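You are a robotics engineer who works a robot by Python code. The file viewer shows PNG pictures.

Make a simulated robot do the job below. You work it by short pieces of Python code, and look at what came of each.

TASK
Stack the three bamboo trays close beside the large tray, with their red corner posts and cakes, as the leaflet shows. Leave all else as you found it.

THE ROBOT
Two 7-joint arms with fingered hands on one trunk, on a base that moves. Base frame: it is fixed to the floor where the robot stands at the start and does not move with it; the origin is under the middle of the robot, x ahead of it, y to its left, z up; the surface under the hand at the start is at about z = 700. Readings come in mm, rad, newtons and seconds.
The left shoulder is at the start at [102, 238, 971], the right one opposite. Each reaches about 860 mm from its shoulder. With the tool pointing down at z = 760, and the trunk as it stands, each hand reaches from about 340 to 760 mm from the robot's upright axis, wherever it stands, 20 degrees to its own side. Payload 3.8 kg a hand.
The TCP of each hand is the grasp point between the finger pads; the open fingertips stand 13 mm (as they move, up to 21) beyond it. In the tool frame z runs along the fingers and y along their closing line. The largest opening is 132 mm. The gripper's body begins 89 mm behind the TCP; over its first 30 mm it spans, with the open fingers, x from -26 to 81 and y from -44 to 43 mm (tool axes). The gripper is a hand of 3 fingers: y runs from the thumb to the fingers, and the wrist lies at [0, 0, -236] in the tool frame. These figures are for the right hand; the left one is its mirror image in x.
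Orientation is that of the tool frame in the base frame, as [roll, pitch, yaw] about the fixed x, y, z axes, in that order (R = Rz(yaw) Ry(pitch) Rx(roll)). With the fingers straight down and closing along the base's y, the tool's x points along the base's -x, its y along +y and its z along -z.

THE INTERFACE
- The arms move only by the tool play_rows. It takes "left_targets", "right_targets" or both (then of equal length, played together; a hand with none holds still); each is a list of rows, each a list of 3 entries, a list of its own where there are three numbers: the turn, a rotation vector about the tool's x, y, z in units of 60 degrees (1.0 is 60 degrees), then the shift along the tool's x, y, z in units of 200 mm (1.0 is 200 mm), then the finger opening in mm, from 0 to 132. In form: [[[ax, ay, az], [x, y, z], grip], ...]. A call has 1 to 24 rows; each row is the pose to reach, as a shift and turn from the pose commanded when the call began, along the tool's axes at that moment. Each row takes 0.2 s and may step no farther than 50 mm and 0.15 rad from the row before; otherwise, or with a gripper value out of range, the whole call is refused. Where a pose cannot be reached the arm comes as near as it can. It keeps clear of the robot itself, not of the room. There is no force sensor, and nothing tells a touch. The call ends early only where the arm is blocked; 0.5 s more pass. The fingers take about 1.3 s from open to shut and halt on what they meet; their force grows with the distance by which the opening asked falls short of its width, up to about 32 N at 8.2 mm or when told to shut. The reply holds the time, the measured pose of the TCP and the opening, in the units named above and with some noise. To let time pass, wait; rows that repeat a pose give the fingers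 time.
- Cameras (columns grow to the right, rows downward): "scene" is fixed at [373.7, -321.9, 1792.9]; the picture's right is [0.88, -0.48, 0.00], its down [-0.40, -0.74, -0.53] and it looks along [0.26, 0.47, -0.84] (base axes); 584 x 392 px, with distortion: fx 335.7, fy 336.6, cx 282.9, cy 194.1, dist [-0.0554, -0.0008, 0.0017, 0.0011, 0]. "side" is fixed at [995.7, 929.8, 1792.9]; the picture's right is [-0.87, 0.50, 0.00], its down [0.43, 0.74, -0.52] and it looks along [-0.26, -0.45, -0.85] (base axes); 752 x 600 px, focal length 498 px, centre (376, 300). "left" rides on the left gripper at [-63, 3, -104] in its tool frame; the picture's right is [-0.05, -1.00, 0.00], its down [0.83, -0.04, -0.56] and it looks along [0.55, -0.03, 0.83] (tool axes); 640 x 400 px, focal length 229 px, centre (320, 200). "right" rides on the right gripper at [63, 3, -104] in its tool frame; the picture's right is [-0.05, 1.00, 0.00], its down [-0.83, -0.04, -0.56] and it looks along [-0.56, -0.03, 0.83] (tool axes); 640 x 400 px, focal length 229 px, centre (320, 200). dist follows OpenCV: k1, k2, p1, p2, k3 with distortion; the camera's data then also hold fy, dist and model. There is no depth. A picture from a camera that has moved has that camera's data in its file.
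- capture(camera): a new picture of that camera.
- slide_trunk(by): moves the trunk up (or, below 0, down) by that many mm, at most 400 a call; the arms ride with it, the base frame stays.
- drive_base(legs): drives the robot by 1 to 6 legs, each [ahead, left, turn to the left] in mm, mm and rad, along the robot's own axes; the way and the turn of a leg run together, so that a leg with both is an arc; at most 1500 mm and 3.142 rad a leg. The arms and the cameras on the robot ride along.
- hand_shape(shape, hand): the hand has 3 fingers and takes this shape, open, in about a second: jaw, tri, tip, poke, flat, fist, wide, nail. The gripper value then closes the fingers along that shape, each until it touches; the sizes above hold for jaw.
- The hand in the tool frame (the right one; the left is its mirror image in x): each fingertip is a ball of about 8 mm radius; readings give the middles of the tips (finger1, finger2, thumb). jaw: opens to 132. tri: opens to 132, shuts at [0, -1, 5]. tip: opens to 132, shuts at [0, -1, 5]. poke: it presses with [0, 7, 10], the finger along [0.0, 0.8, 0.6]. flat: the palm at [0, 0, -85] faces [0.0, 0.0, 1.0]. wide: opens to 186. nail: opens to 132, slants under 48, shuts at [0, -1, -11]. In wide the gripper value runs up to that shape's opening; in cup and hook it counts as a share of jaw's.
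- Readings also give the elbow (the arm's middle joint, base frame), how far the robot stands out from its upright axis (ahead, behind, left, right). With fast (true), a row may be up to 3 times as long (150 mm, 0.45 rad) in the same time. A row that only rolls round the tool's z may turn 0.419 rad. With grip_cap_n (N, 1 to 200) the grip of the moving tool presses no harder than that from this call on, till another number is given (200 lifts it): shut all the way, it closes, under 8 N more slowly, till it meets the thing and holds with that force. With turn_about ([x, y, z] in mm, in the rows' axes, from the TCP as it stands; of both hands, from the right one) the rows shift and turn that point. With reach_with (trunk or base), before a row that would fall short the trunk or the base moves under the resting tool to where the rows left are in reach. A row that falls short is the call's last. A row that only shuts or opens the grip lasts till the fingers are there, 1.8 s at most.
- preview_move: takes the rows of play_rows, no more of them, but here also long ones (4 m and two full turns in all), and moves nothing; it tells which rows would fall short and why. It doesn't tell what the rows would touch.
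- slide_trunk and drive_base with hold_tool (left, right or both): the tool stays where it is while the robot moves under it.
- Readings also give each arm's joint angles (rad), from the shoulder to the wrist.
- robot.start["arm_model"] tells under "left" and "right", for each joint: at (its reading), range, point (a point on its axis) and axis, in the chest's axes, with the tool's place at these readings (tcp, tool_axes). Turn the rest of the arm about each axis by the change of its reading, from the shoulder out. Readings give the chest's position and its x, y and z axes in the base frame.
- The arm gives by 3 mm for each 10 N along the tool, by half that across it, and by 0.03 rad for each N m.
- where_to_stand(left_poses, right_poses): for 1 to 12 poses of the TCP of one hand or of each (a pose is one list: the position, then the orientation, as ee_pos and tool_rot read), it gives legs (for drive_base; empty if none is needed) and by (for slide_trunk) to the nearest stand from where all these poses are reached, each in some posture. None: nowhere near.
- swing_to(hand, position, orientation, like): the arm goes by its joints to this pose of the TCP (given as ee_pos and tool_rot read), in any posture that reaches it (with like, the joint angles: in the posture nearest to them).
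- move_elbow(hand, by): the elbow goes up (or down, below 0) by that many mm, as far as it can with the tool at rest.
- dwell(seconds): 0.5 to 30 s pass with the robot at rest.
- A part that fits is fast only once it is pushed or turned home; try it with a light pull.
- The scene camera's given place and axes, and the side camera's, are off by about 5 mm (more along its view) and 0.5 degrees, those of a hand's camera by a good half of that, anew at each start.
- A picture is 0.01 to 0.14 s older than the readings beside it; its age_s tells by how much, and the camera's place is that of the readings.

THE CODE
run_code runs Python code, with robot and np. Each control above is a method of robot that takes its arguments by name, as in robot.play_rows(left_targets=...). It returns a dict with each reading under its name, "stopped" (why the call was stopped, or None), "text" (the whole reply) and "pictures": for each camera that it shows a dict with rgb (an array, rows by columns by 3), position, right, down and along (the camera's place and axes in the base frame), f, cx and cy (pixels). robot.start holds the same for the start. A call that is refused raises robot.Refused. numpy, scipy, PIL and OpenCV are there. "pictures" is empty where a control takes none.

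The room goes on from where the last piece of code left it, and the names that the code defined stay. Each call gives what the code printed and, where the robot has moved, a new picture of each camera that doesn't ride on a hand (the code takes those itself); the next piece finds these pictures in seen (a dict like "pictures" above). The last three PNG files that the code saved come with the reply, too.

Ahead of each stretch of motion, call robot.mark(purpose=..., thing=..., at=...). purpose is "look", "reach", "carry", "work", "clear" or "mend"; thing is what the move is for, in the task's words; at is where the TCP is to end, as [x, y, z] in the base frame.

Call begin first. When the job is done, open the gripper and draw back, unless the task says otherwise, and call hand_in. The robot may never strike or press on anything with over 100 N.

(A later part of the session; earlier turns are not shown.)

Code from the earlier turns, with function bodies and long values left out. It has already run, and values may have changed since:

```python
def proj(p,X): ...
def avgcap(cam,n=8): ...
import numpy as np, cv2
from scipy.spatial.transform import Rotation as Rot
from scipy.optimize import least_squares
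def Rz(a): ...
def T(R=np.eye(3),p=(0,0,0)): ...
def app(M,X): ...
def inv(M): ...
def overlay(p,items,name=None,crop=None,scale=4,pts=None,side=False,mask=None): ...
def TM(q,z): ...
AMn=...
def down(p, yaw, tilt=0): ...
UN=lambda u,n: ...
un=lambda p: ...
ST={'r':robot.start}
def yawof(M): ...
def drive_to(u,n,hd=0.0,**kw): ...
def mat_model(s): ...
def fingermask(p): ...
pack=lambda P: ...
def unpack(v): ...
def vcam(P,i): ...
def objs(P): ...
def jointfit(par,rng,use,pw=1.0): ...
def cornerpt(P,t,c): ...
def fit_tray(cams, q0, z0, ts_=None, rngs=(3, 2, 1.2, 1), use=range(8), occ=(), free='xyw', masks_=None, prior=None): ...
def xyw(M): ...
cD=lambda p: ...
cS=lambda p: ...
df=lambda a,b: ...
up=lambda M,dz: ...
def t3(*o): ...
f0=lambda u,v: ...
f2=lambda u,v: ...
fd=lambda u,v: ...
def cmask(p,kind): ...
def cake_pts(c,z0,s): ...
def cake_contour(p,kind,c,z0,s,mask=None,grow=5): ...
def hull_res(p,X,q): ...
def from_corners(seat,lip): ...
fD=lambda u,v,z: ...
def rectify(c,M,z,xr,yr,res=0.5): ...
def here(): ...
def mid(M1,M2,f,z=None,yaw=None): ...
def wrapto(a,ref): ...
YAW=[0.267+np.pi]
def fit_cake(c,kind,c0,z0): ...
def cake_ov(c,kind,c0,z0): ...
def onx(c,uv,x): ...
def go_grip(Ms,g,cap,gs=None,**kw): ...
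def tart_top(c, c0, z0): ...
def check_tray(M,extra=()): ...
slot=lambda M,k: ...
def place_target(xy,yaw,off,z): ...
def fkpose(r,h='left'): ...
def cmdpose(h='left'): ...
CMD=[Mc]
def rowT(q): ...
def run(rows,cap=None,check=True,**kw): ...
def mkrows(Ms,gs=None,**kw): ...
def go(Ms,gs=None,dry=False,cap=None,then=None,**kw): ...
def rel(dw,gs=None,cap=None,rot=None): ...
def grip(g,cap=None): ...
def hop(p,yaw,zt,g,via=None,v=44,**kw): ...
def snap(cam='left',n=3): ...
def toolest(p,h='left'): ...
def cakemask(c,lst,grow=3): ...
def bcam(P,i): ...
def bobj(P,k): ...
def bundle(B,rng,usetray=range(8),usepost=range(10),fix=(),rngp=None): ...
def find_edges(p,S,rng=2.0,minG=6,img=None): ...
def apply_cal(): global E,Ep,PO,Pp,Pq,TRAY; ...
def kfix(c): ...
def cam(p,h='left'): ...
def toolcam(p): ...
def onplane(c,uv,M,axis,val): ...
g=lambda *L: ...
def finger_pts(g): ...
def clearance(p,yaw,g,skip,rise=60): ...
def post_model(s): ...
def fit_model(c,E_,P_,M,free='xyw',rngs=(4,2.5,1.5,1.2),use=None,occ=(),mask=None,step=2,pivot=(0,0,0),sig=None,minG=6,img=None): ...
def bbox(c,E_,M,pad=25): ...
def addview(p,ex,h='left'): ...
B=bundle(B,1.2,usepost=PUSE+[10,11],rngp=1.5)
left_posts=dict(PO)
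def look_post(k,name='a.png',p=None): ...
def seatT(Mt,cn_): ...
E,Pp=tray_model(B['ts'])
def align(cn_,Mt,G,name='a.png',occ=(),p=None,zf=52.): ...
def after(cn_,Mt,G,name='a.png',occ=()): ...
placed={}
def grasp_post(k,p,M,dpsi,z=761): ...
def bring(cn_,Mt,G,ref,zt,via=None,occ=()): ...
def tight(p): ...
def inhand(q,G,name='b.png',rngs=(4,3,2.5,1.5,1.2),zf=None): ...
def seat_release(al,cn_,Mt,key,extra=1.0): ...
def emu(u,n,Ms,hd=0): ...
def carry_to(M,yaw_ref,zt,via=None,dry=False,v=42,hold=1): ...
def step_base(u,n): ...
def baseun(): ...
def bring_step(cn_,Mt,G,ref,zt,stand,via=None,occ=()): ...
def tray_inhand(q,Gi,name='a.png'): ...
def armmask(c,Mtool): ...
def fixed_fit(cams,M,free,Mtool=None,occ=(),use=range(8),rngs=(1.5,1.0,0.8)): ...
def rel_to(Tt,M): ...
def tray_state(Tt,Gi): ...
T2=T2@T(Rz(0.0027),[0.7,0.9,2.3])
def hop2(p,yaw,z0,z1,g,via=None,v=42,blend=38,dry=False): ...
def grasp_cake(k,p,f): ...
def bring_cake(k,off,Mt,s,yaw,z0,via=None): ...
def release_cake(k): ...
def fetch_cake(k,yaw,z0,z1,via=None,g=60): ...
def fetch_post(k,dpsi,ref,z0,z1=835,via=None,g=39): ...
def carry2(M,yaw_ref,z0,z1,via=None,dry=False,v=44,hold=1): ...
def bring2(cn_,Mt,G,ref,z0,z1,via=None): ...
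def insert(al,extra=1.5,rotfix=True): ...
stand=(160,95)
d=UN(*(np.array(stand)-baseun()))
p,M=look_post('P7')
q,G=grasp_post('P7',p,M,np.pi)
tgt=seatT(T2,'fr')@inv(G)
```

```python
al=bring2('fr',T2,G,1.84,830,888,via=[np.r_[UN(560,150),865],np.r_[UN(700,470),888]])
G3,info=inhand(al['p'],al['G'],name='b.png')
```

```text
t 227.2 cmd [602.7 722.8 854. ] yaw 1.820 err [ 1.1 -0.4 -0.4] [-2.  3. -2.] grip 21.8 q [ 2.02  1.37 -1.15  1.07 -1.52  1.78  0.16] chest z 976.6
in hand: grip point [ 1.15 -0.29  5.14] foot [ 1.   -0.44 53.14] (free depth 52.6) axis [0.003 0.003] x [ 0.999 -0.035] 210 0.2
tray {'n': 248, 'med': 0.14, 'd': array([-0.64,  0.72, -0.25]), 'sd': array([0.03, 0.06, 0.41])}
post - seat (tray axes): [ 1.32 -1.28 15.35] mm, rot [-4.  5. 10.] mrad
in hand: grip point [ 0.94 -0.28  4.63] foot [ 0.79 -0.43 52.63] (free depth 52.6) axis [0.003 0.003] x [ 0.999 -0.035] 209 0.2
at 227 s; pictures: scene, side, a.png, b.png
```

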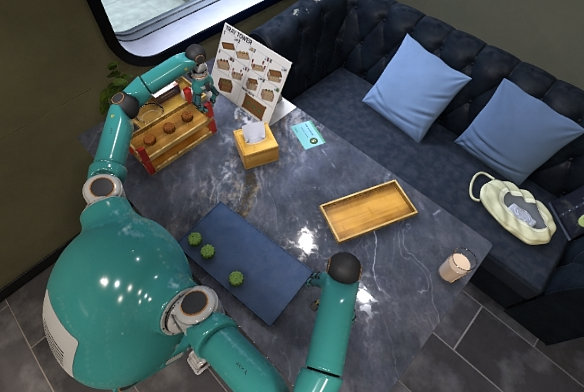

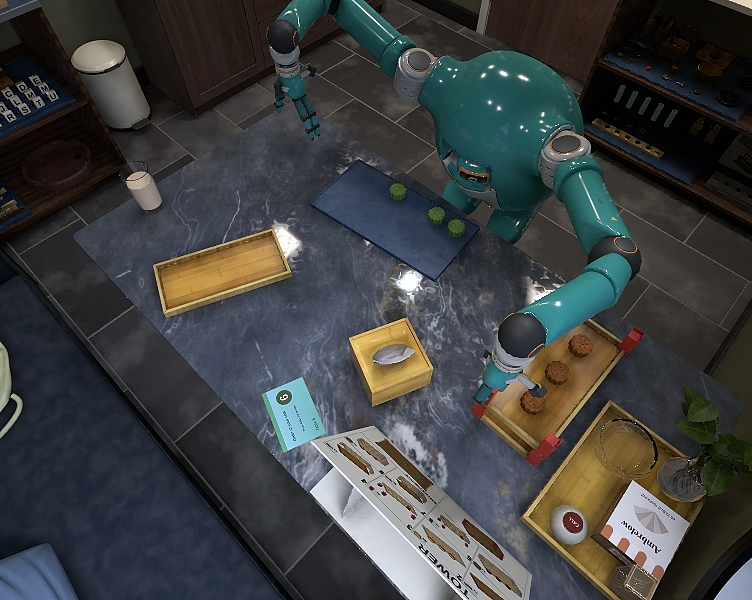

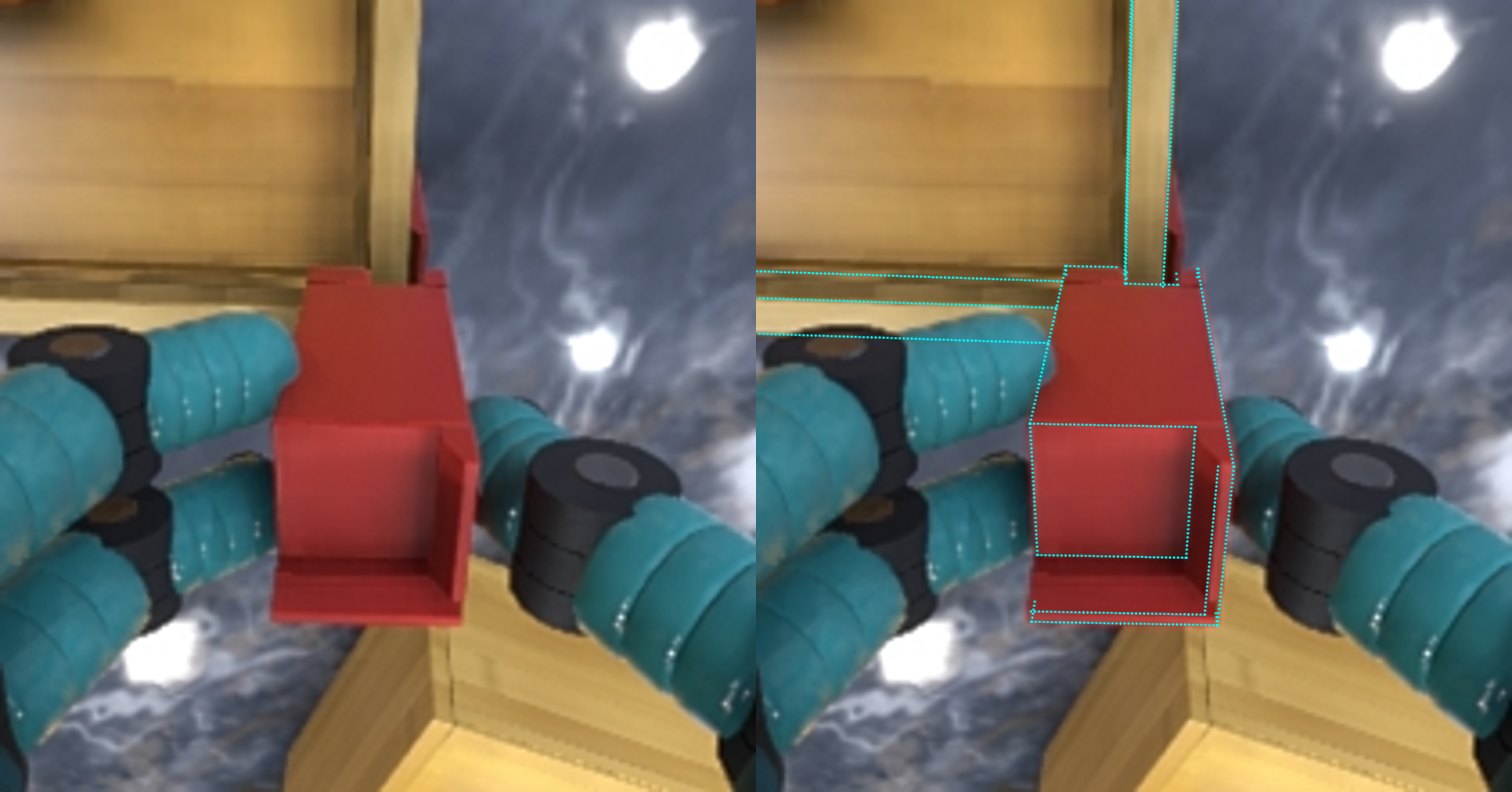

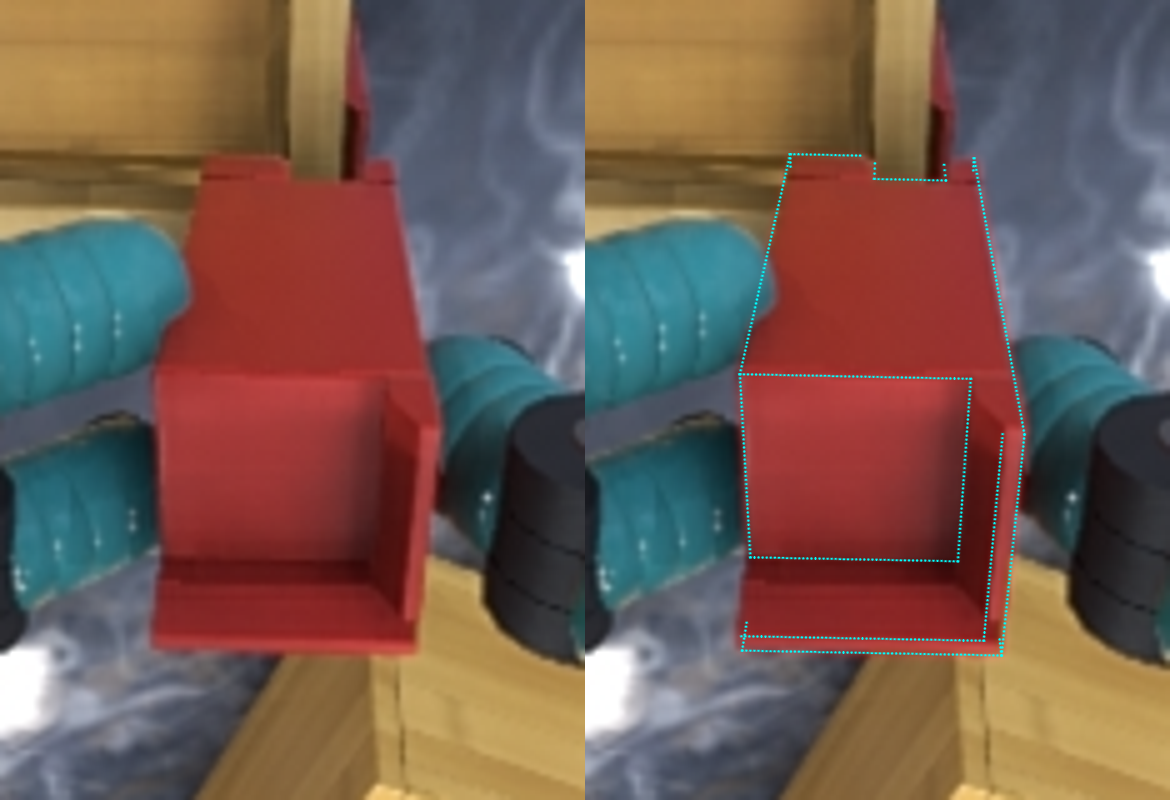

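```python
a2=seat_release(al,'fr',T2,'fr2',extra=1.2)
```

```text
t 228.3 cmd [601.1 723.3 837.5] yaw 1.810 err [ 0.4 -2.3  0.9] [ 2.  1. -0.] grip 21.8 q [ 1.98  1.39 -1.15  1.12 -1.51  1.74  0.17] chest z 976.7
in hand: grip point [ 1.25 -0.3   5.14] foot [ 1.12 -0.26 53.14] (free depth 52.4) axis [ 0.003 -0.001] x [ 0.999 -0.038] 205 0.18
tray {'n': 220, 'med': 0.16, 'd': array([-0.76,  0.07,  0.27]), 'sd': array([0.04, 0.09, 0.59])}
post - seat (tray axes): [-0.27 -0.41 -0.49] mm, rot [3. 1. 3.] mrad
in hand: grip point [ 0.94 -0.28  4.63] foot [ 0.79 -0.43 52.63] (free depth 52.6) axis [0.003 0.003] x [ 0.999 -0.035] 209 0.2
in hand: grip point [ 0.93 -0.29  4.36] foot [ 0.8  -0.25 52.36] (free depth 52.4) axis [ 0.003 -0.001] x [ 0.999 -0.038] 205 0.18
t 229.5 cmd [601.1 723.3 837.5] yaw 1.810 err [ 0.3 -2.1  0.4] [ 4.  2. -0.] grip 42.1 q [ 1.98  1.39 -1.15  1.12 -1.51  1.74  0.17] chest z 976.6
released post - seat [-0.13  0.14  0.88] yaw 0.005 189 0.24 tray shift [-0.78 -0.06 -0.29]
at 229 s; pictures: scene, side, b.png, a.png
```

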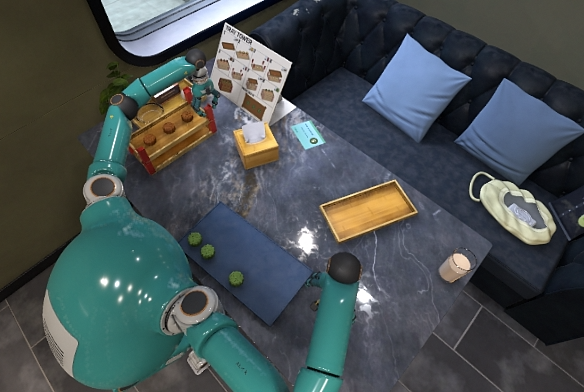

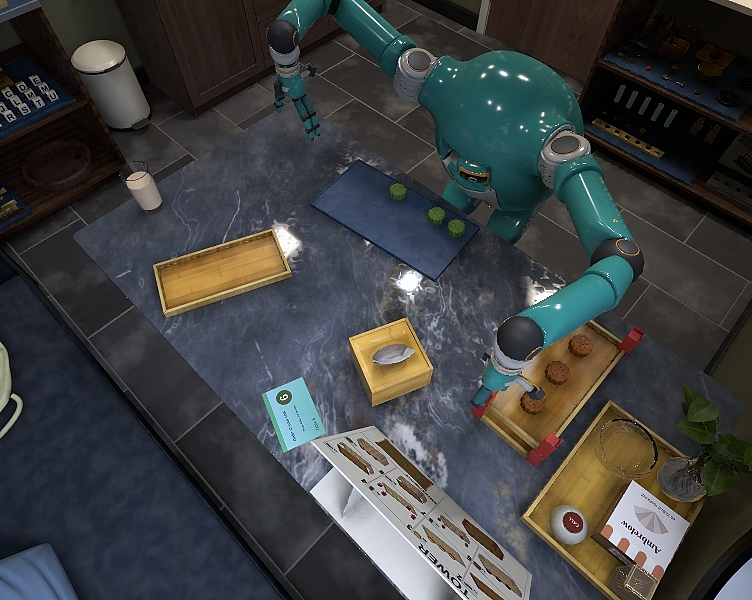

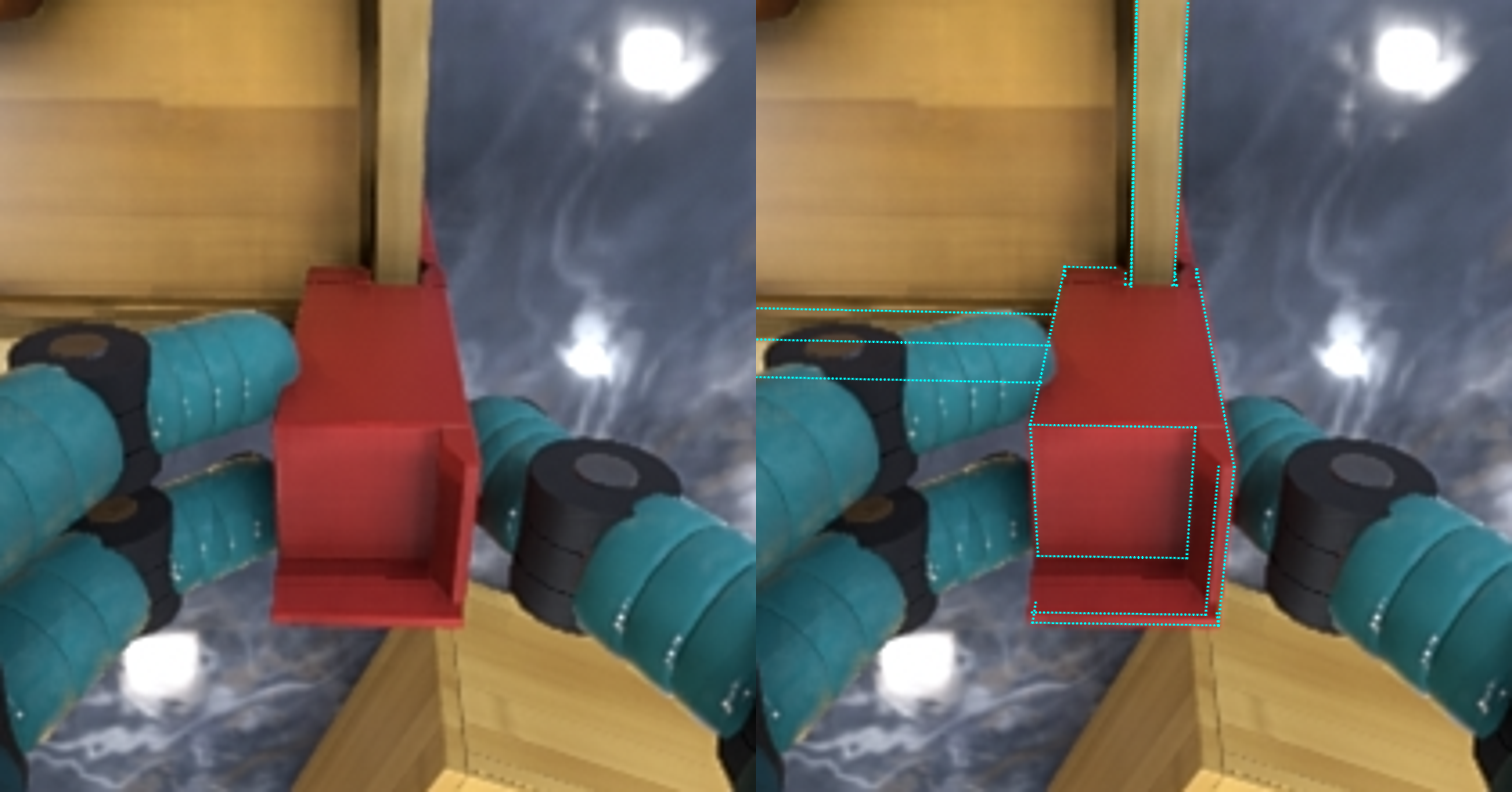

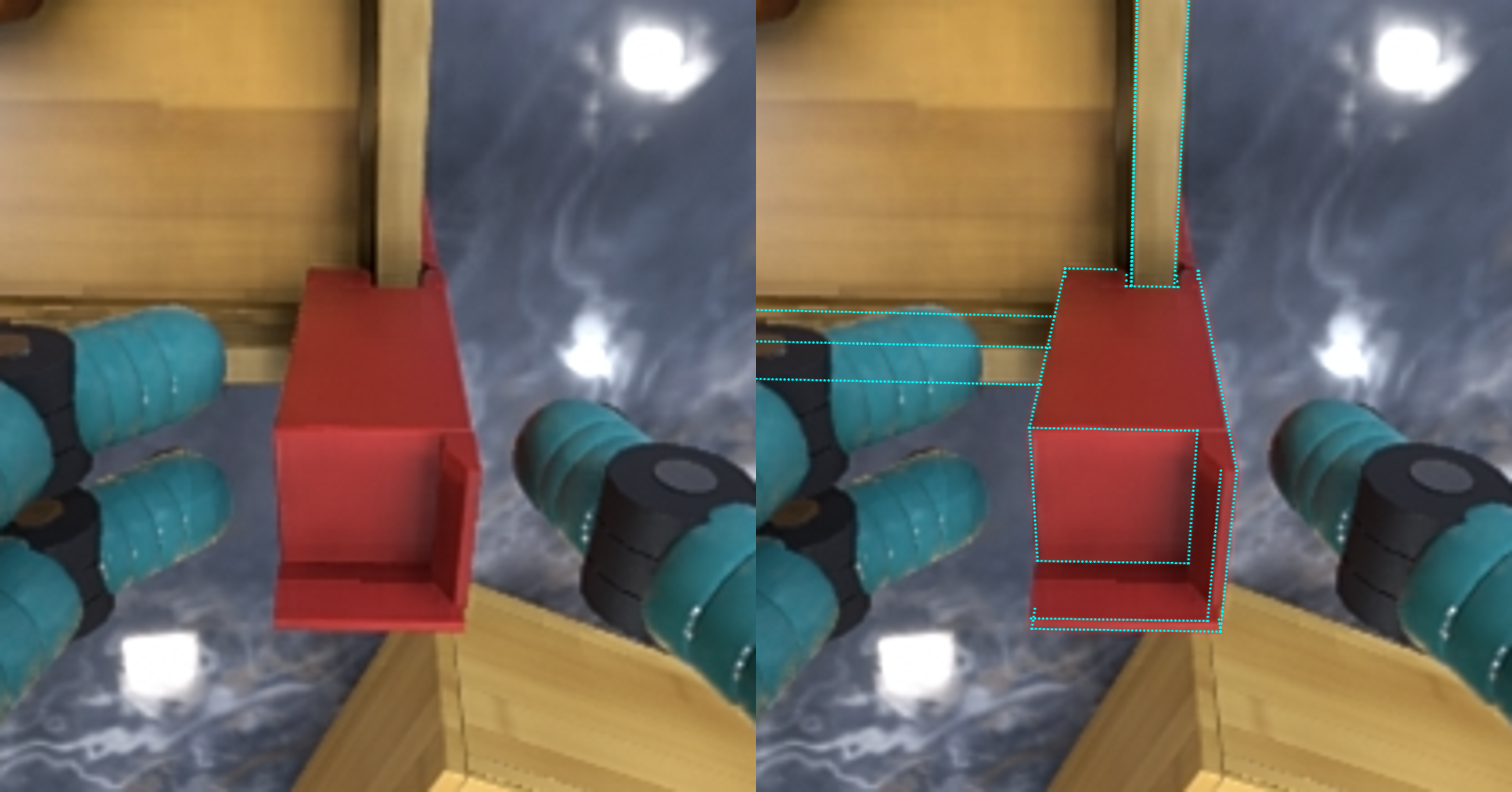

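```python
print(B['C'], B['ts'])
print({k:(inv(T2)@v)[:3,3].round(1) for k,v in placed.items()})
```

```text
[958.807  67.267  -0.135] [329.8   160.9    19.694   7.55    4.2  ]
{'nr1': array([-159.3,  -73.9,  -62.7]), 'nl1': array([-158.3,   72.2,  -63. ]), 'fr1': array([156. , -74.2, -62.4]), 'fl1': array([157.9,  72.1, -63.3]), 'nr2': array([-159.3,  -73. ,   10. ]), 'nl2': array([-158. ,   73.2,   10.7]), 'fl2': array([158.5,  73.2,  10.8]), 'fr2': array([157.4, -73. ,  11.6])}
at 229 s; pictures: none, as the robot has not moved
```

```python
D_=avgcap('side',4); c=cD(D_)
import PIL.Image as I, PIL.ImageDraw as Dr
print([n for n in ('proj','project','px','topix') if n in globals()])
C0=TM(B['C'],700.8)
Mg=down(np.r_[B['C'][:2],709],B['C'][2])
def pose6(M): return [float(x) for x in M[:3,3]]+[float(x) for x in Rot.from_matrix(M[:3,:3]).as_euler('xyz')]
try:
    r=robot.where_to_stand(left_poses=[pose6(Mg),pose6(up(Mg,120))]); print(r['text'])
except Exception as e:
    print(e)
    r=robot.where_to_stand(left_poses=[[pose6(Mg)[:3],pose6(Mg)[3:]],[pose6(up(Mg,120))[:3],pose6(Mg)[3:]]]); print(r['text'])
for u,n,hd in [(200,-436,0),(200,-375,-0.41),(190,-375,-0.41),(190,-300,-0.41),(180,-300,-0.6),(180,-200,-0.6),(170,-150,-0.8),(170,-100,-1.0)]:
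    print(u,n,hd,emu(u,n,[Mg,up(Mg,120),up(Mg,200)],hd))
```

```text
['proj', 'px']
legs: [[150.0, -450.0, 0.0], [0.0, 0.0, -0.262]]
by: 100.0
200 -436 0 [(638, np.float64(0.062), [2.07, 0.5, -1.37, 0.08, -1.52, 1.51, -1.95]), (644, np.float64(0.079), [2.25, 0.58, -1.42, 0.15, -1.49, 1.68, -1.91]), (661, np.float64(0.14), [2.39, 0.56, -1.3, 0.05, -1.65, 1.81, -1.97])]
200 -375 -0.41 [(552, np.float64(0.0), [1.7, 1.39, -1.15, 1.17, -1.52, 1.47, -1.38]), (559, np.float64(0.0), [1.91, 1.43, -1.1, 1.13, -1.52, 1.73, -1.4]), (578, np.float64(0.0), [2.09, 1.39, -1.08, 1.0, -1.58, 1.91, -1.45])]
190 -375 -0.41 [(562, np.float64(0.0), [1.72, 1.36, -1.15, 1.1, -1.52, 1.48, -1.42]), (569, np.float64(0.0), [1.93, 1.39, -1.11, 1.06, -1.54, 1.73, -1.44]), (588, np.float64(0.0), [2.11, 1.35, -1.1, 0.92, -1.6, 1.91, -1.5])]
190 -300 -0.41 [(566, np.float64(0.0), [1.8, 1.22, -1.18, 1.07, -1.57, 1.5, -1.3]), (574, np.float64(0.0), [2.0, 1.25, -1.14, 1.03, -1.56, 1.74, -1.32]), (592, np.float64(0.0), [2.17, 1.21, -1.13, 0.89, -1.6, 1.9, -1.38])]
180 -300 -0.6 [(543, np.float64(0.0), [1.61, 1.54, -1.14, 1.22, -1.45, 1.42, -1.29]), (550, np.float64(0.0), [1.83, 1.58, -1.08, 1.18, -1.47, 1.7, -1.3]), (570, np.float64(0.0), [2.02, 1.53, -1.05, 1.06, -1.55, 1.91, -1.35])]
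180 -200 -0.6 [(558, np.float64(0.0), [1.74, 1.32, -1.16, 1.13, -1.54, 1.49, -1.16]), (565, np.float64(0.0), [1.95, 1.35, -1.12, 1.09, -1.54, 1.74, -1.17]), (584, np.float64(0.0), [2.13, 1.31, -1.11, 0.95, -1.59, 1.91, -1.23])]
170 -150 -0.8 [(546, np.float64(0.0), [1.61, 1.53, -1.14, 1.2, -1.45, 1.42, -1.11]), (554, np.float64(0.0), [1.83, 1.57, -1.08, 1.16, -1.48, 1.7, -1.12]), (573, np.float64(0.0), [2.02, 1.53, -1.05, 1.03, -1.56, 1.91, -1.17])]
170 -100 -1.0 [(534, np.float64(0.0), [1.46, 1.76, -1.17, 1.28, -1.3, 1.3, -1.09]), (541, np.float64(0.0), [1.68, 1.82, -1.08, 1.24, -1.35, 1.62, -1.09]), (561, np.float64(0.001), [1.87, 1.77, -1.0, 1.11, -1.48, 1.88, -1.12])]
at 229 s; pictures: scene, side
```

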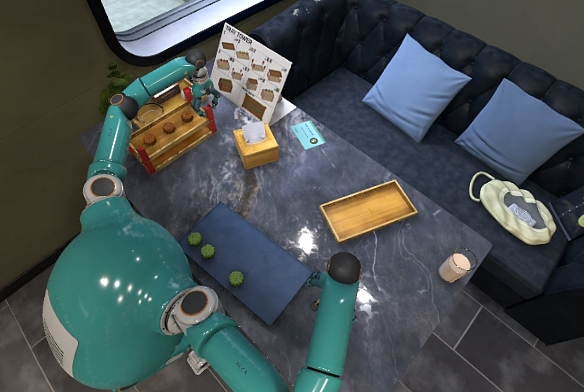

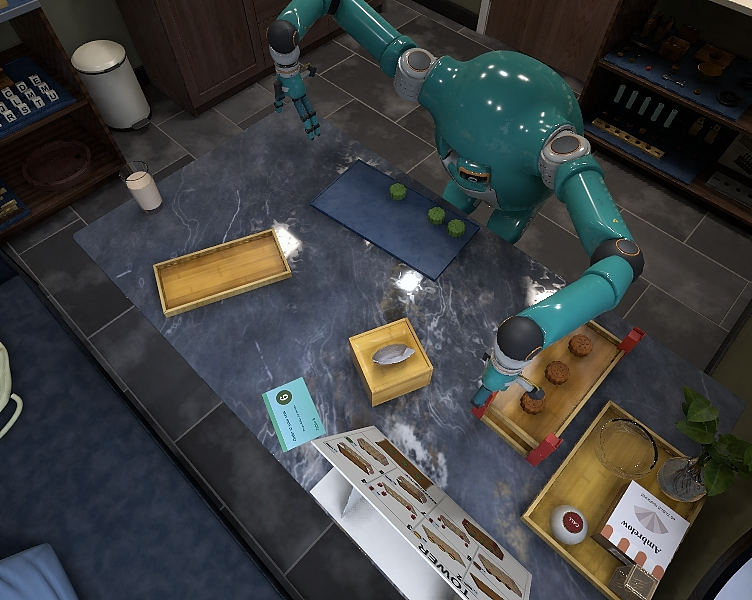

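```python
b=ST['r']['robot x, y, heading']; Bn=T(Rz(b[2]),[b[0],b[1],0])
pts=[np.r_[b[0],b[1],z] for z in range(0,1001,100)]
pts+=[app(Bn,[x,y,700]) for x in (-100,0,100) for y in (-100,100)]
pts+=[np.r_[UN(332,n),700] for n in range(-100,400,20)]
uv=proj(c,np.array(pts))
c2=dict(c); c2['rgb']=np.clip(255*(c['rgb']/255.)**0.6,0,255).astype(np.uint8)
overlay(c2,[],'a.png',crop=(380,110,600,290),scale=5,pts=uv[:,:2] if uv.ndim>1 else uv)
pts=[np.r_[UN(170+294*np.cos(a),-220+294*np.sin(a)),0] for a in np.arange(0,6.3,0.15)]+[np.r_[UN(332,n),700] for n in range(-700,400,40)]
overlay(c2,[],'b.png',crop=(0,0,600,330),scale=2.4,pts=proj(c,np.array(pts))[:,:2])
S_=avgcap('scene',4); s2=dict(cS(S_)); s2['rgb']=np.clip(255*(s2['rgb']/255.)**0.6,0,255).astype(np.uint8)
overlay(s2,[],'c.png',scale=2.4,pts=proj(s2,np.array(pts))[:,:2])
```

```text
at 229 s; pictures: a.png, b.png, c.png
```

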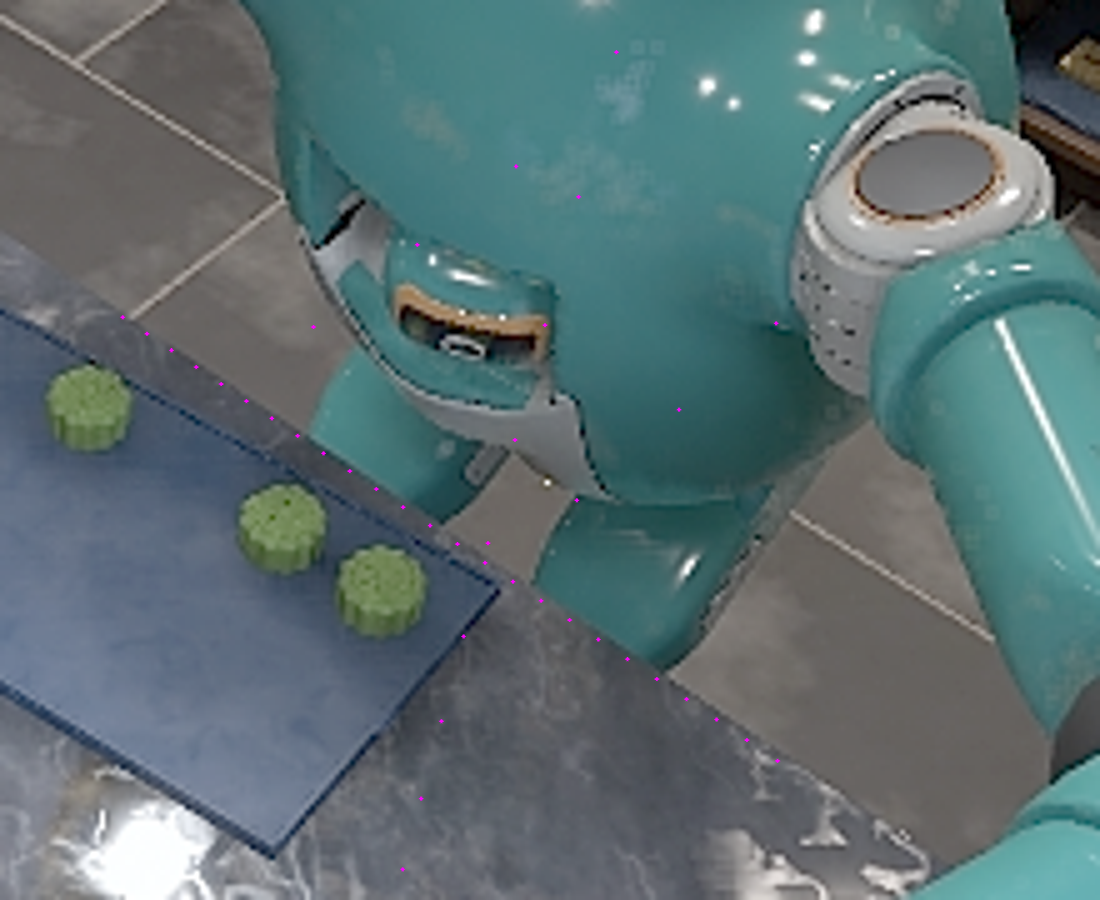

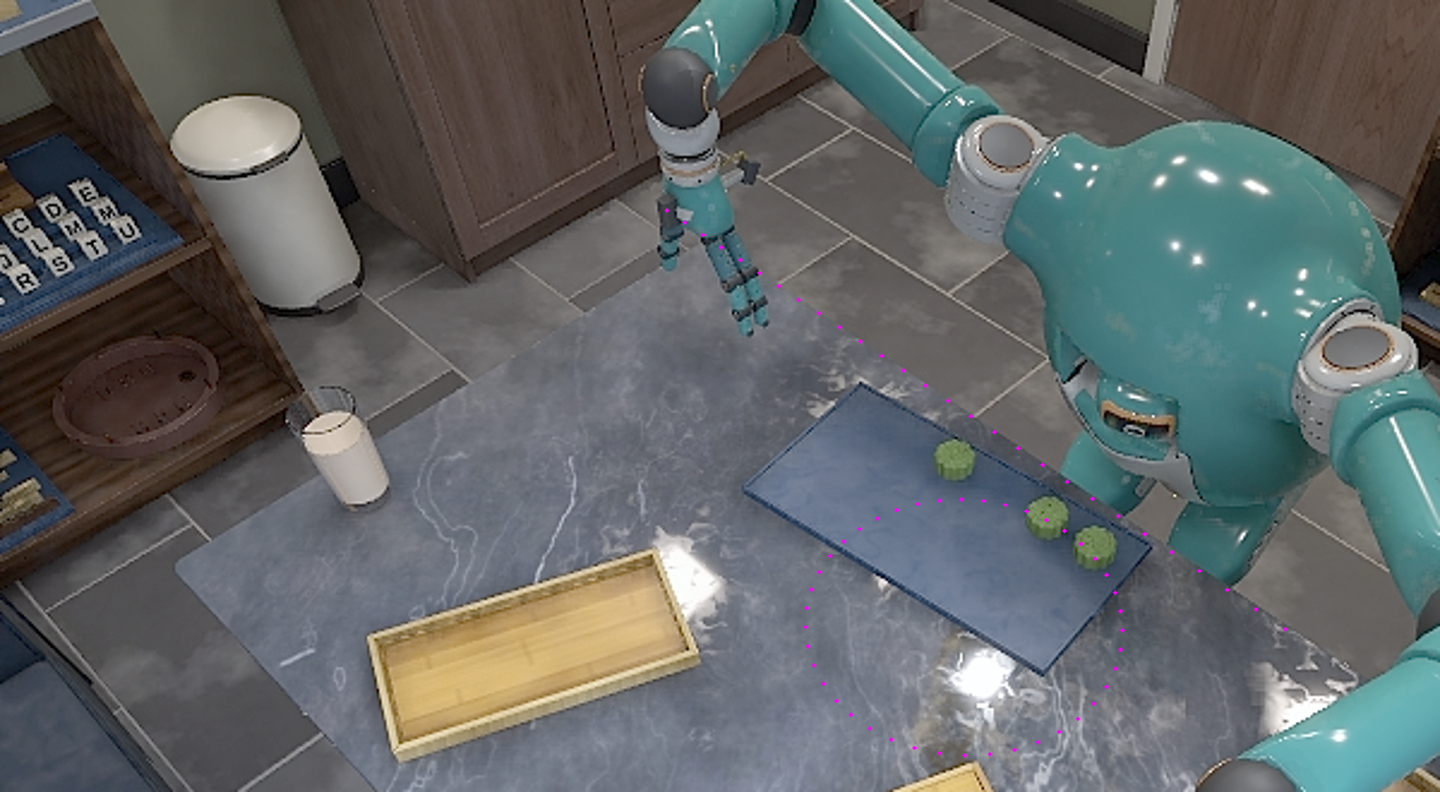

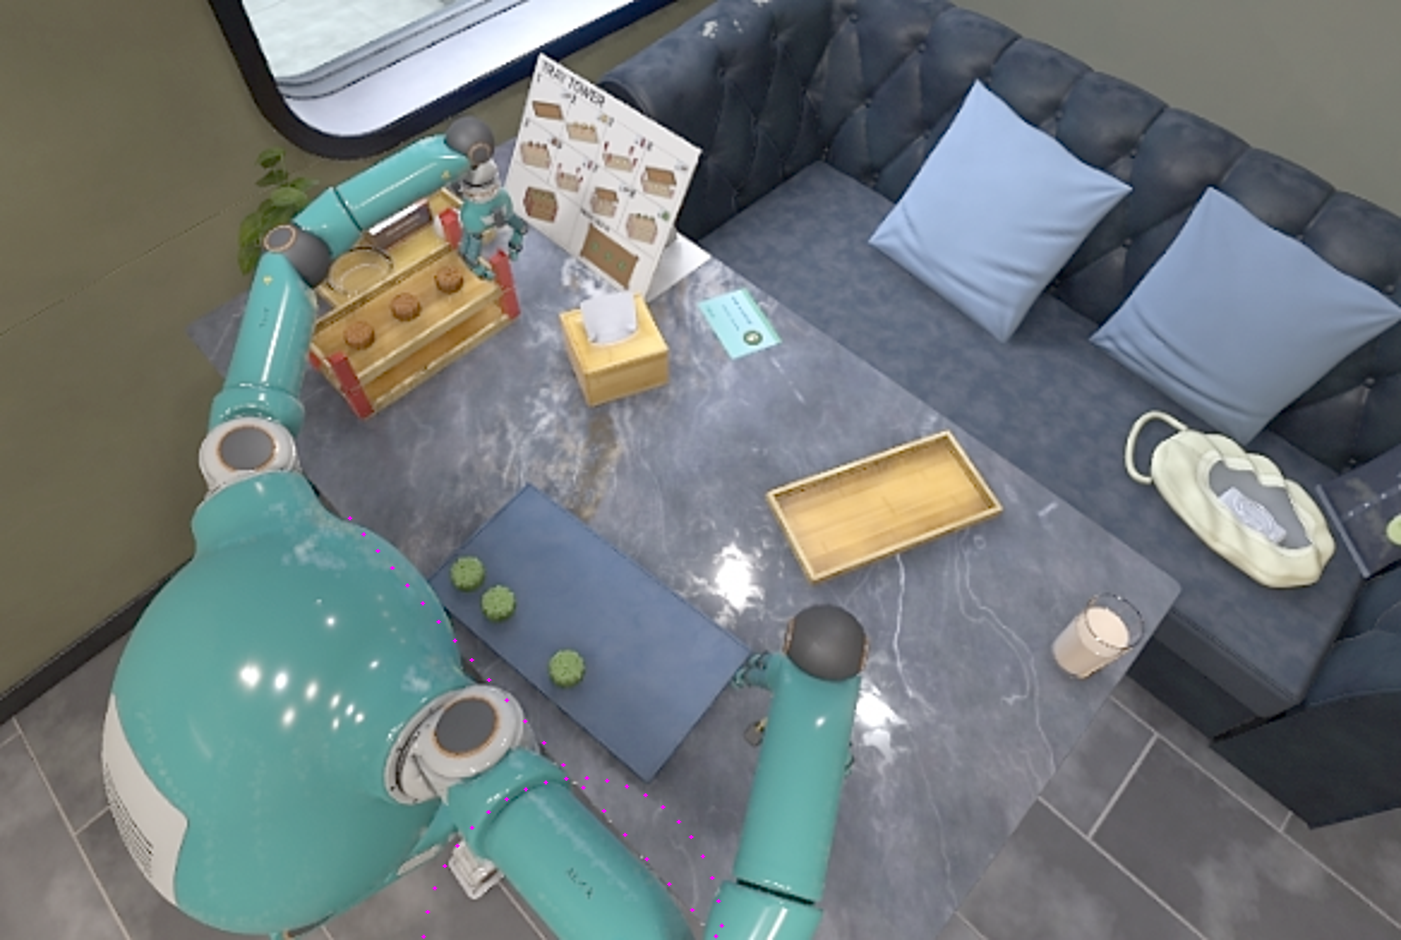

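```python
def bp(c,uv,z):
    x=(uv[0]-c['cx'])/c['f']; y=(uv[1]-c['cy'])/c.get('fy',c['f']); d=c['along']+x*c['right']+y*c['down']; o=c['position']; return o+d*(z-o[2])/d[2]
for nm,uv,z in [('cabinet corner',(197,115),0),('cabinet far',(382,10),0),('bin',(145,125),0),('shelf corner',(125,165),0),('table corner',(73,236),700),('table front right',(290,110),700),('shelf behind',(585,130),0),('leaflet foot',(312,490),700),('leaflet foot2',(345,505),700)]:
    print(nm,un(bp(c,uv,z)[:2]).round())
def tri2(u1,u2):
    f=lambda X:np.r_[proj(c,X)[0]-u1,proj(s2,X)[0]-u2]; s=least_squares(f,[800,700,900]); return np.r_[un(s.x[:2]),s.x[2]].round(),np.abs(s.fun).max().round(1)
print('leaflet top right',tri2((377,427),(291,62)),'bottom right',tri2((311,441),(270,124)))
def sim(st0,st1,prel,N=6):
    (u0,n0,h0),(u1,n1,h1)=st0,st1; w=h1-h0; d=Rz(-h0)[:2,:2]@np.array([u1-u0,n1-n0])
    A=lambda w:np.array([[np.sin(w)/w,-(1-np.cos(w))/w],[(1-np.cos(w))/w,np.sin(w)/w]])
    v=np.linalg.solve(A(w),d)
    for s in np.linspace(1e-4,1,N):
        b=np.array([u0,n0])+Rz(h0)[:2,:2]@A(w*s)@v*s; R=Rz(h0+w*s)[:2,:2]
        print(round(s,1),b.round(),[ (b+R@np.array(p)).round().tolist() for p in prel])
sim((157,90,0),(160,-200,-0.6),[(570,420),(381,-423),(117,-618)])
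sim((160,-200,-0.6),(145,210,0),[(473,394),(473+165,394+80),(473+165,394-80),(381,-423)])
print(emu(160,-200,[Mg,up(Mg,80),up(Mg,120)],-0.6))
print(emu(145,210,[down(np.r_[T2[:2,3],z],0.273) for z in (857,902)],0))
C1=check_tray(C0)
```

```text
cabinet corner [  237. -1678.]
cabinet far [-1233. -1682.]
bin [  481. -1811.]
shelf corner [  719. -1618.]
table corner [1159. -598.]
table front right [ 381. -575.]
shelf behind [-1141.   -86.]
leaflet foot [1146.  385.]
leaflet foot2 [1119.  455.]
leaflet top right (array([1031.,  437.,  973.]), np.float64(24.0)) bottom right (array([1063.,  325.,  705.]), np.float64(21.8))
0.0 [157.  90.] [[727.0, 510.0], [538.0, -333.0], [274.0, -528.0]]
0.2 [172.  33.] [[788.0, 382.0], [499.0, -433.0], [214.0, -595.0]]
0.4 [179. -25.] [[833.0, 247.0], [449.0, -527.0], [146.0, -653.0]]
0.6 [180. -84.] [[861.0, 108.0], [387.0, -614.0], [72.0, -704.0]]
0.8 [ 173. -143.] [[873.0, -33.0], [316.0, -694.0], [-8.0, -745.0]]
1.0 [ 160. -200.] [[868.0, -175.0], [236.0, -764.0], [-92.0, -776.0]]
0.0 [ 160. -200.] [[773.0, -142.0], [954.0, -169.0], [864.0, -301.0], [236.0, -764.0]]
0.2 [ 177. -118.] [[778.0, 13.0], [962.0, 7.0], [888.0, -134.0], [319.0, -670.0]]
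0.4 [184. -35.] [[765.0, 167.0], [948.0, 183.0], [891.0, 34.0], [391.0, -566.0]]
0.6 [181.  48.] [[734.0, 318.0], [913.0, 356.0], [875.0, 201.0], [450.0, -454.0]]
0.8 [168. 130.] [[684.0, 464.0], [858.0, 524.0], [839.0, 365.0], [495.0, -336.0]]
1.0 [145. 210.] [[618.0, 604.0], [783.0, 684.0], [783.0, 524.0], [526.0, -213.0]]
[(577, np.float64(0.0), [1.77, 1.26, -1.17, 0.98, -1.55, 1.5, -1.24]), (579, np.float64(0.0), [1.91, 1.29, -1.14, 0.97, -1.56, 1.66, -1.25]), (585, np.float64(0.0), [1.99, 1.29, -1.13, 0.93, -1.57, 1.74, -1.26])]
[(420, np.float64(0.0), [1.82, 1.8, -1.0, 1.87, -1.3, 1.68, -0.99]), (435, np.float64(0.0), [1.91, 1.77, -0.96, 1.81, -1.27, 1.82, -0.99])]
side camera: tray [959.03   67.345 700.8    -0.134] (231, 0.08) shift [0.222 0.078 0.    0.001]
at 229 s; pictures: none, as the robot has not moved
```

```python
print('leaflet top right',tri2((311,441),(291,62)),'bottom right',tri2((377,427),(270,124)))
STC=(152,-225,-0.62)
print(emu(STC[0],STC[1],[Mg,up(Mg,80),up(Mg,120)],STC[2]))
sim((157,90,0),STC,[(560,420)])
b=baseun(); Pl=np.r_[UN(b[0]+560,b[1]+420),915]
go([down(np.r_[CMD[0][:2,3],912],YAW[0]),down(Pl,YAW[0]-0.35)],[42,70],dry=True,v=35,blend=25)
```

```text
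leaflet top right (array([1109.,  384.,  964.]), np.float64(0.4)) bottom right (array([963., 389., 716.]), np.float64(4.5))
[(577, np.float64(0.0), [1.73, 1.33, -1.15, 0.98, -1.53, 1.49, -1.29]), (579, np.float64(0.0), [1.87, 1.36, -1.13, 0.98, -1.54, 1.65, -1.3]), (584, np.float64(0.001), [1.95, 1.36, -1.12, 0.94, -1.56, 1.74, -1.31])]
0.0 [157.  90.] [[717.0, 510.0]]
0.2 [172.  28.] [[779.0, 375.0]]
0.4 [179. -36.] [[825.0, 234.0]]
0.6 [ 178. -100.] [[852.0, 88.0]]
0.8 [ 169. -163.] [[861.0, -60.0]]
1.0 [ 152. -225.] [[852.0, -209.0]]
6 rows fast False every row is in reach
left fingertips at the last pose, as now bent (base frame): [[526.0, 699.0, 909.0], [523.0, 675.0, 909.0], [582.0, 681.0, 910.0]]
at 229 s; pictures: scene, side
```

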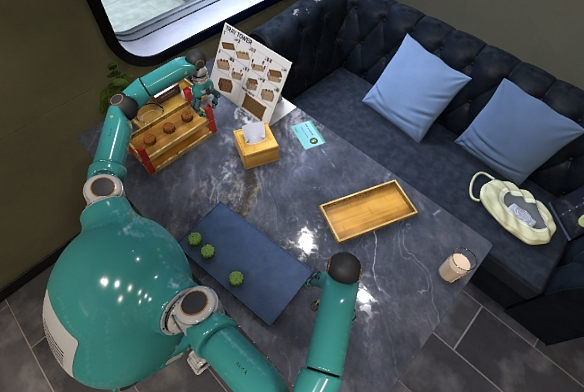

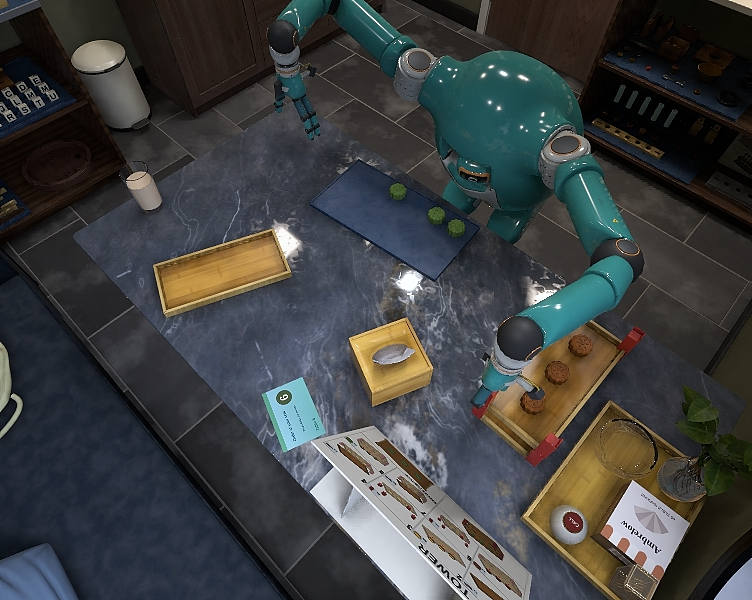

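```python
robot.mark(purpose='reach',thing='third bamboo tray',at=[float(C1[0,3]),float(C1[1,3]),709])
go([down(np.r_[CMD[0][:2,3],912],YAW[0]),down(Pl,YAW[0]-0.35)],[42,70],v=35,blend=25); YAW[0]-=0.35
r=drive_to(*STC); print(r['stopped'],r['time']); CMD[0]=cmdpose(); YAW[0]=wrapto(yawof(CMD[0]),YAW[0]-0.62); print(CMD[0][:3,3],YAW[0],here()[:3,3])
C2=check_tray(C1)
assert np.linalg.norm(C2[:2,3]-C1[:2,3])<3
yc=xyw(C2)[3]
go([down(np.r_[C2[:2,3],850],yc+0.15),down(np.r_[C2[:2,3],790],yc)],[165,184],v=32,blend=38); YAW[0]=yc
p=snap(); ch=cam(p)
Mh,info=fit_model(ch,E,Pp,C2,'xyzw',rngs=(6,4,2,1.5),use=range(8),step=3,sig=[6,6,1,2,2,30],minG=8,mask=fingermask(p)); print(xyw(Mh),info)
overlay(ch,[(E,Pp,Mh)],'a.png',scale=2.3)
```

```text
t 231.3 cmd [552.  684.9 915. ] yaw 1.470 err [ 0.7 -0.3 -2.3] [ 1. -1. -4.] grip 68.5 q [ 2.1   1.54 -1.12  1.39 -1.41  1.88  0.  ] chest z 975.7
base at [ 152.688 -224.082] -0.353
None 234.7
[870.608  25.8   912.924] 0.8450445303746164 [871.1  24.4 912.2]
side camera: tray [959.079  67.361 700.8    -0.134] (231, 0.08) shift [0.049 0.017 0.    0.   ]
t 237.2 cmd [959.1  67.4 790. ] yaw -0.134 err [-0.9  0.5 -0.5] [-2. -1.  4.] grip 180.9 q [ 1.89  1.36 -1.15  0.95 -1.54  1.66 -1.31] chest z 976.1
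[958.778  69.474 701.04   -0.131] {'n': 462, 'med': 0.12, 'd': array([-0.58,  2.05,  0.24,  3.24]), 'sd': array([0.09, 0.02, 0.04, 0.27])}
at 237 s; pictures: scene, side, a.png
```

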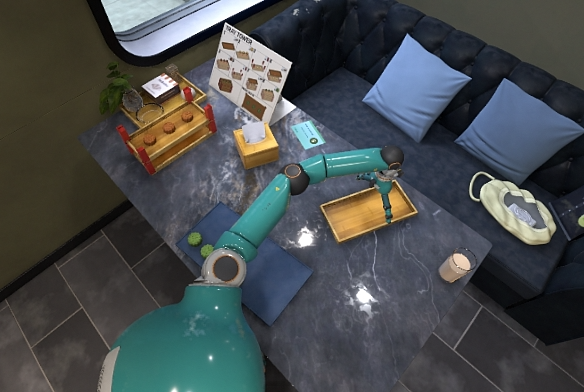

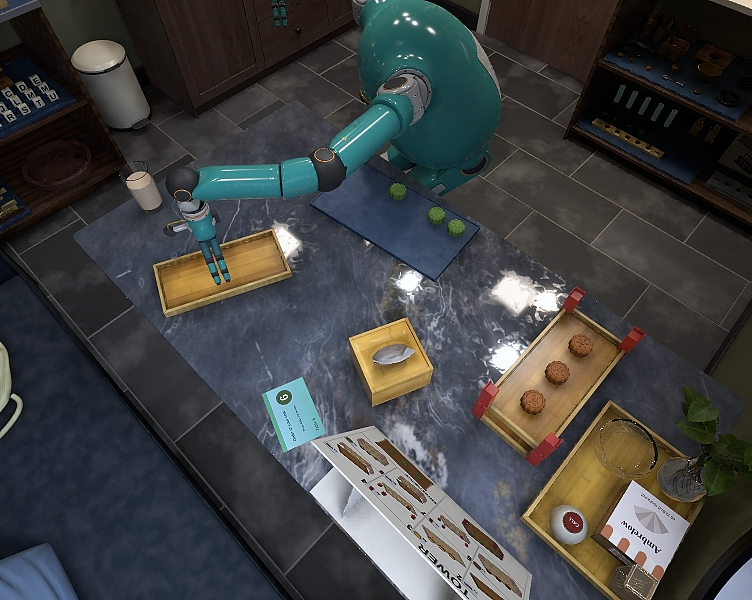

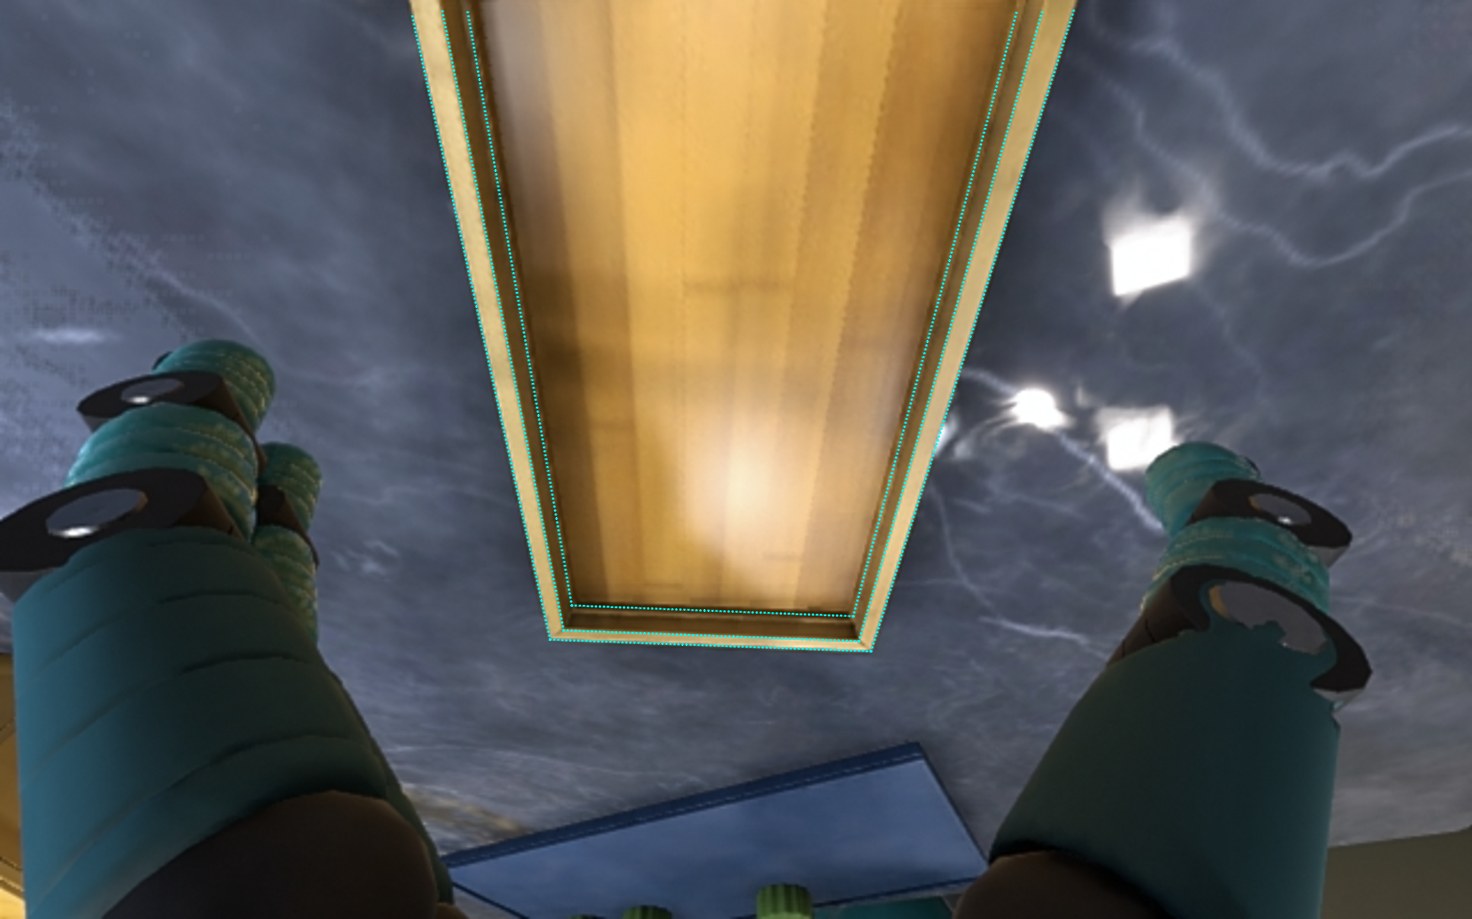

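```python
cxy=CMD[0][:2,3]+Mh[:2,3]-toolest(p)[:2,3]; yc=xyw(Mh)[3]
go([down(np.r_[cxy,750],yc),down(np.r_[cxy,708.5],yc)],184,then=145,cap=30,v=26,blend=10); YAW[0]=yc
q=snap(); print(ST['r']['left_fingertips'])
GC=tray_inhand(q,inv(toolest(q))@Mh)
print(xyw(toolest(q)@GC))
```

```text
t 239.8 cmd [959.4  69.2 708.5] yaw -0.131 err [-0.5  0.1  1.4] [ 0. -1.  1.] grip 161.7 q [ 1.74  1.32 -1.15  0.95 -1.53  1.5  -1.31] chest z 976.1
[[-12.1, 86.3, -2.6], [11.5, 85.6, -3.3], [-0.1, -88.6, -5.4]]
tray in hand [-0.24 -0.42  9.33] x [-1.    -0.001  0.002] z [-0.002  0.01  -1.   ] 576 0.32 [0.14 0.04 0.02 0.84 0.28 0.25]
[959.232  68.873 700.178  -0.131]
at 240 s; pictures: scene, side, a.png
```

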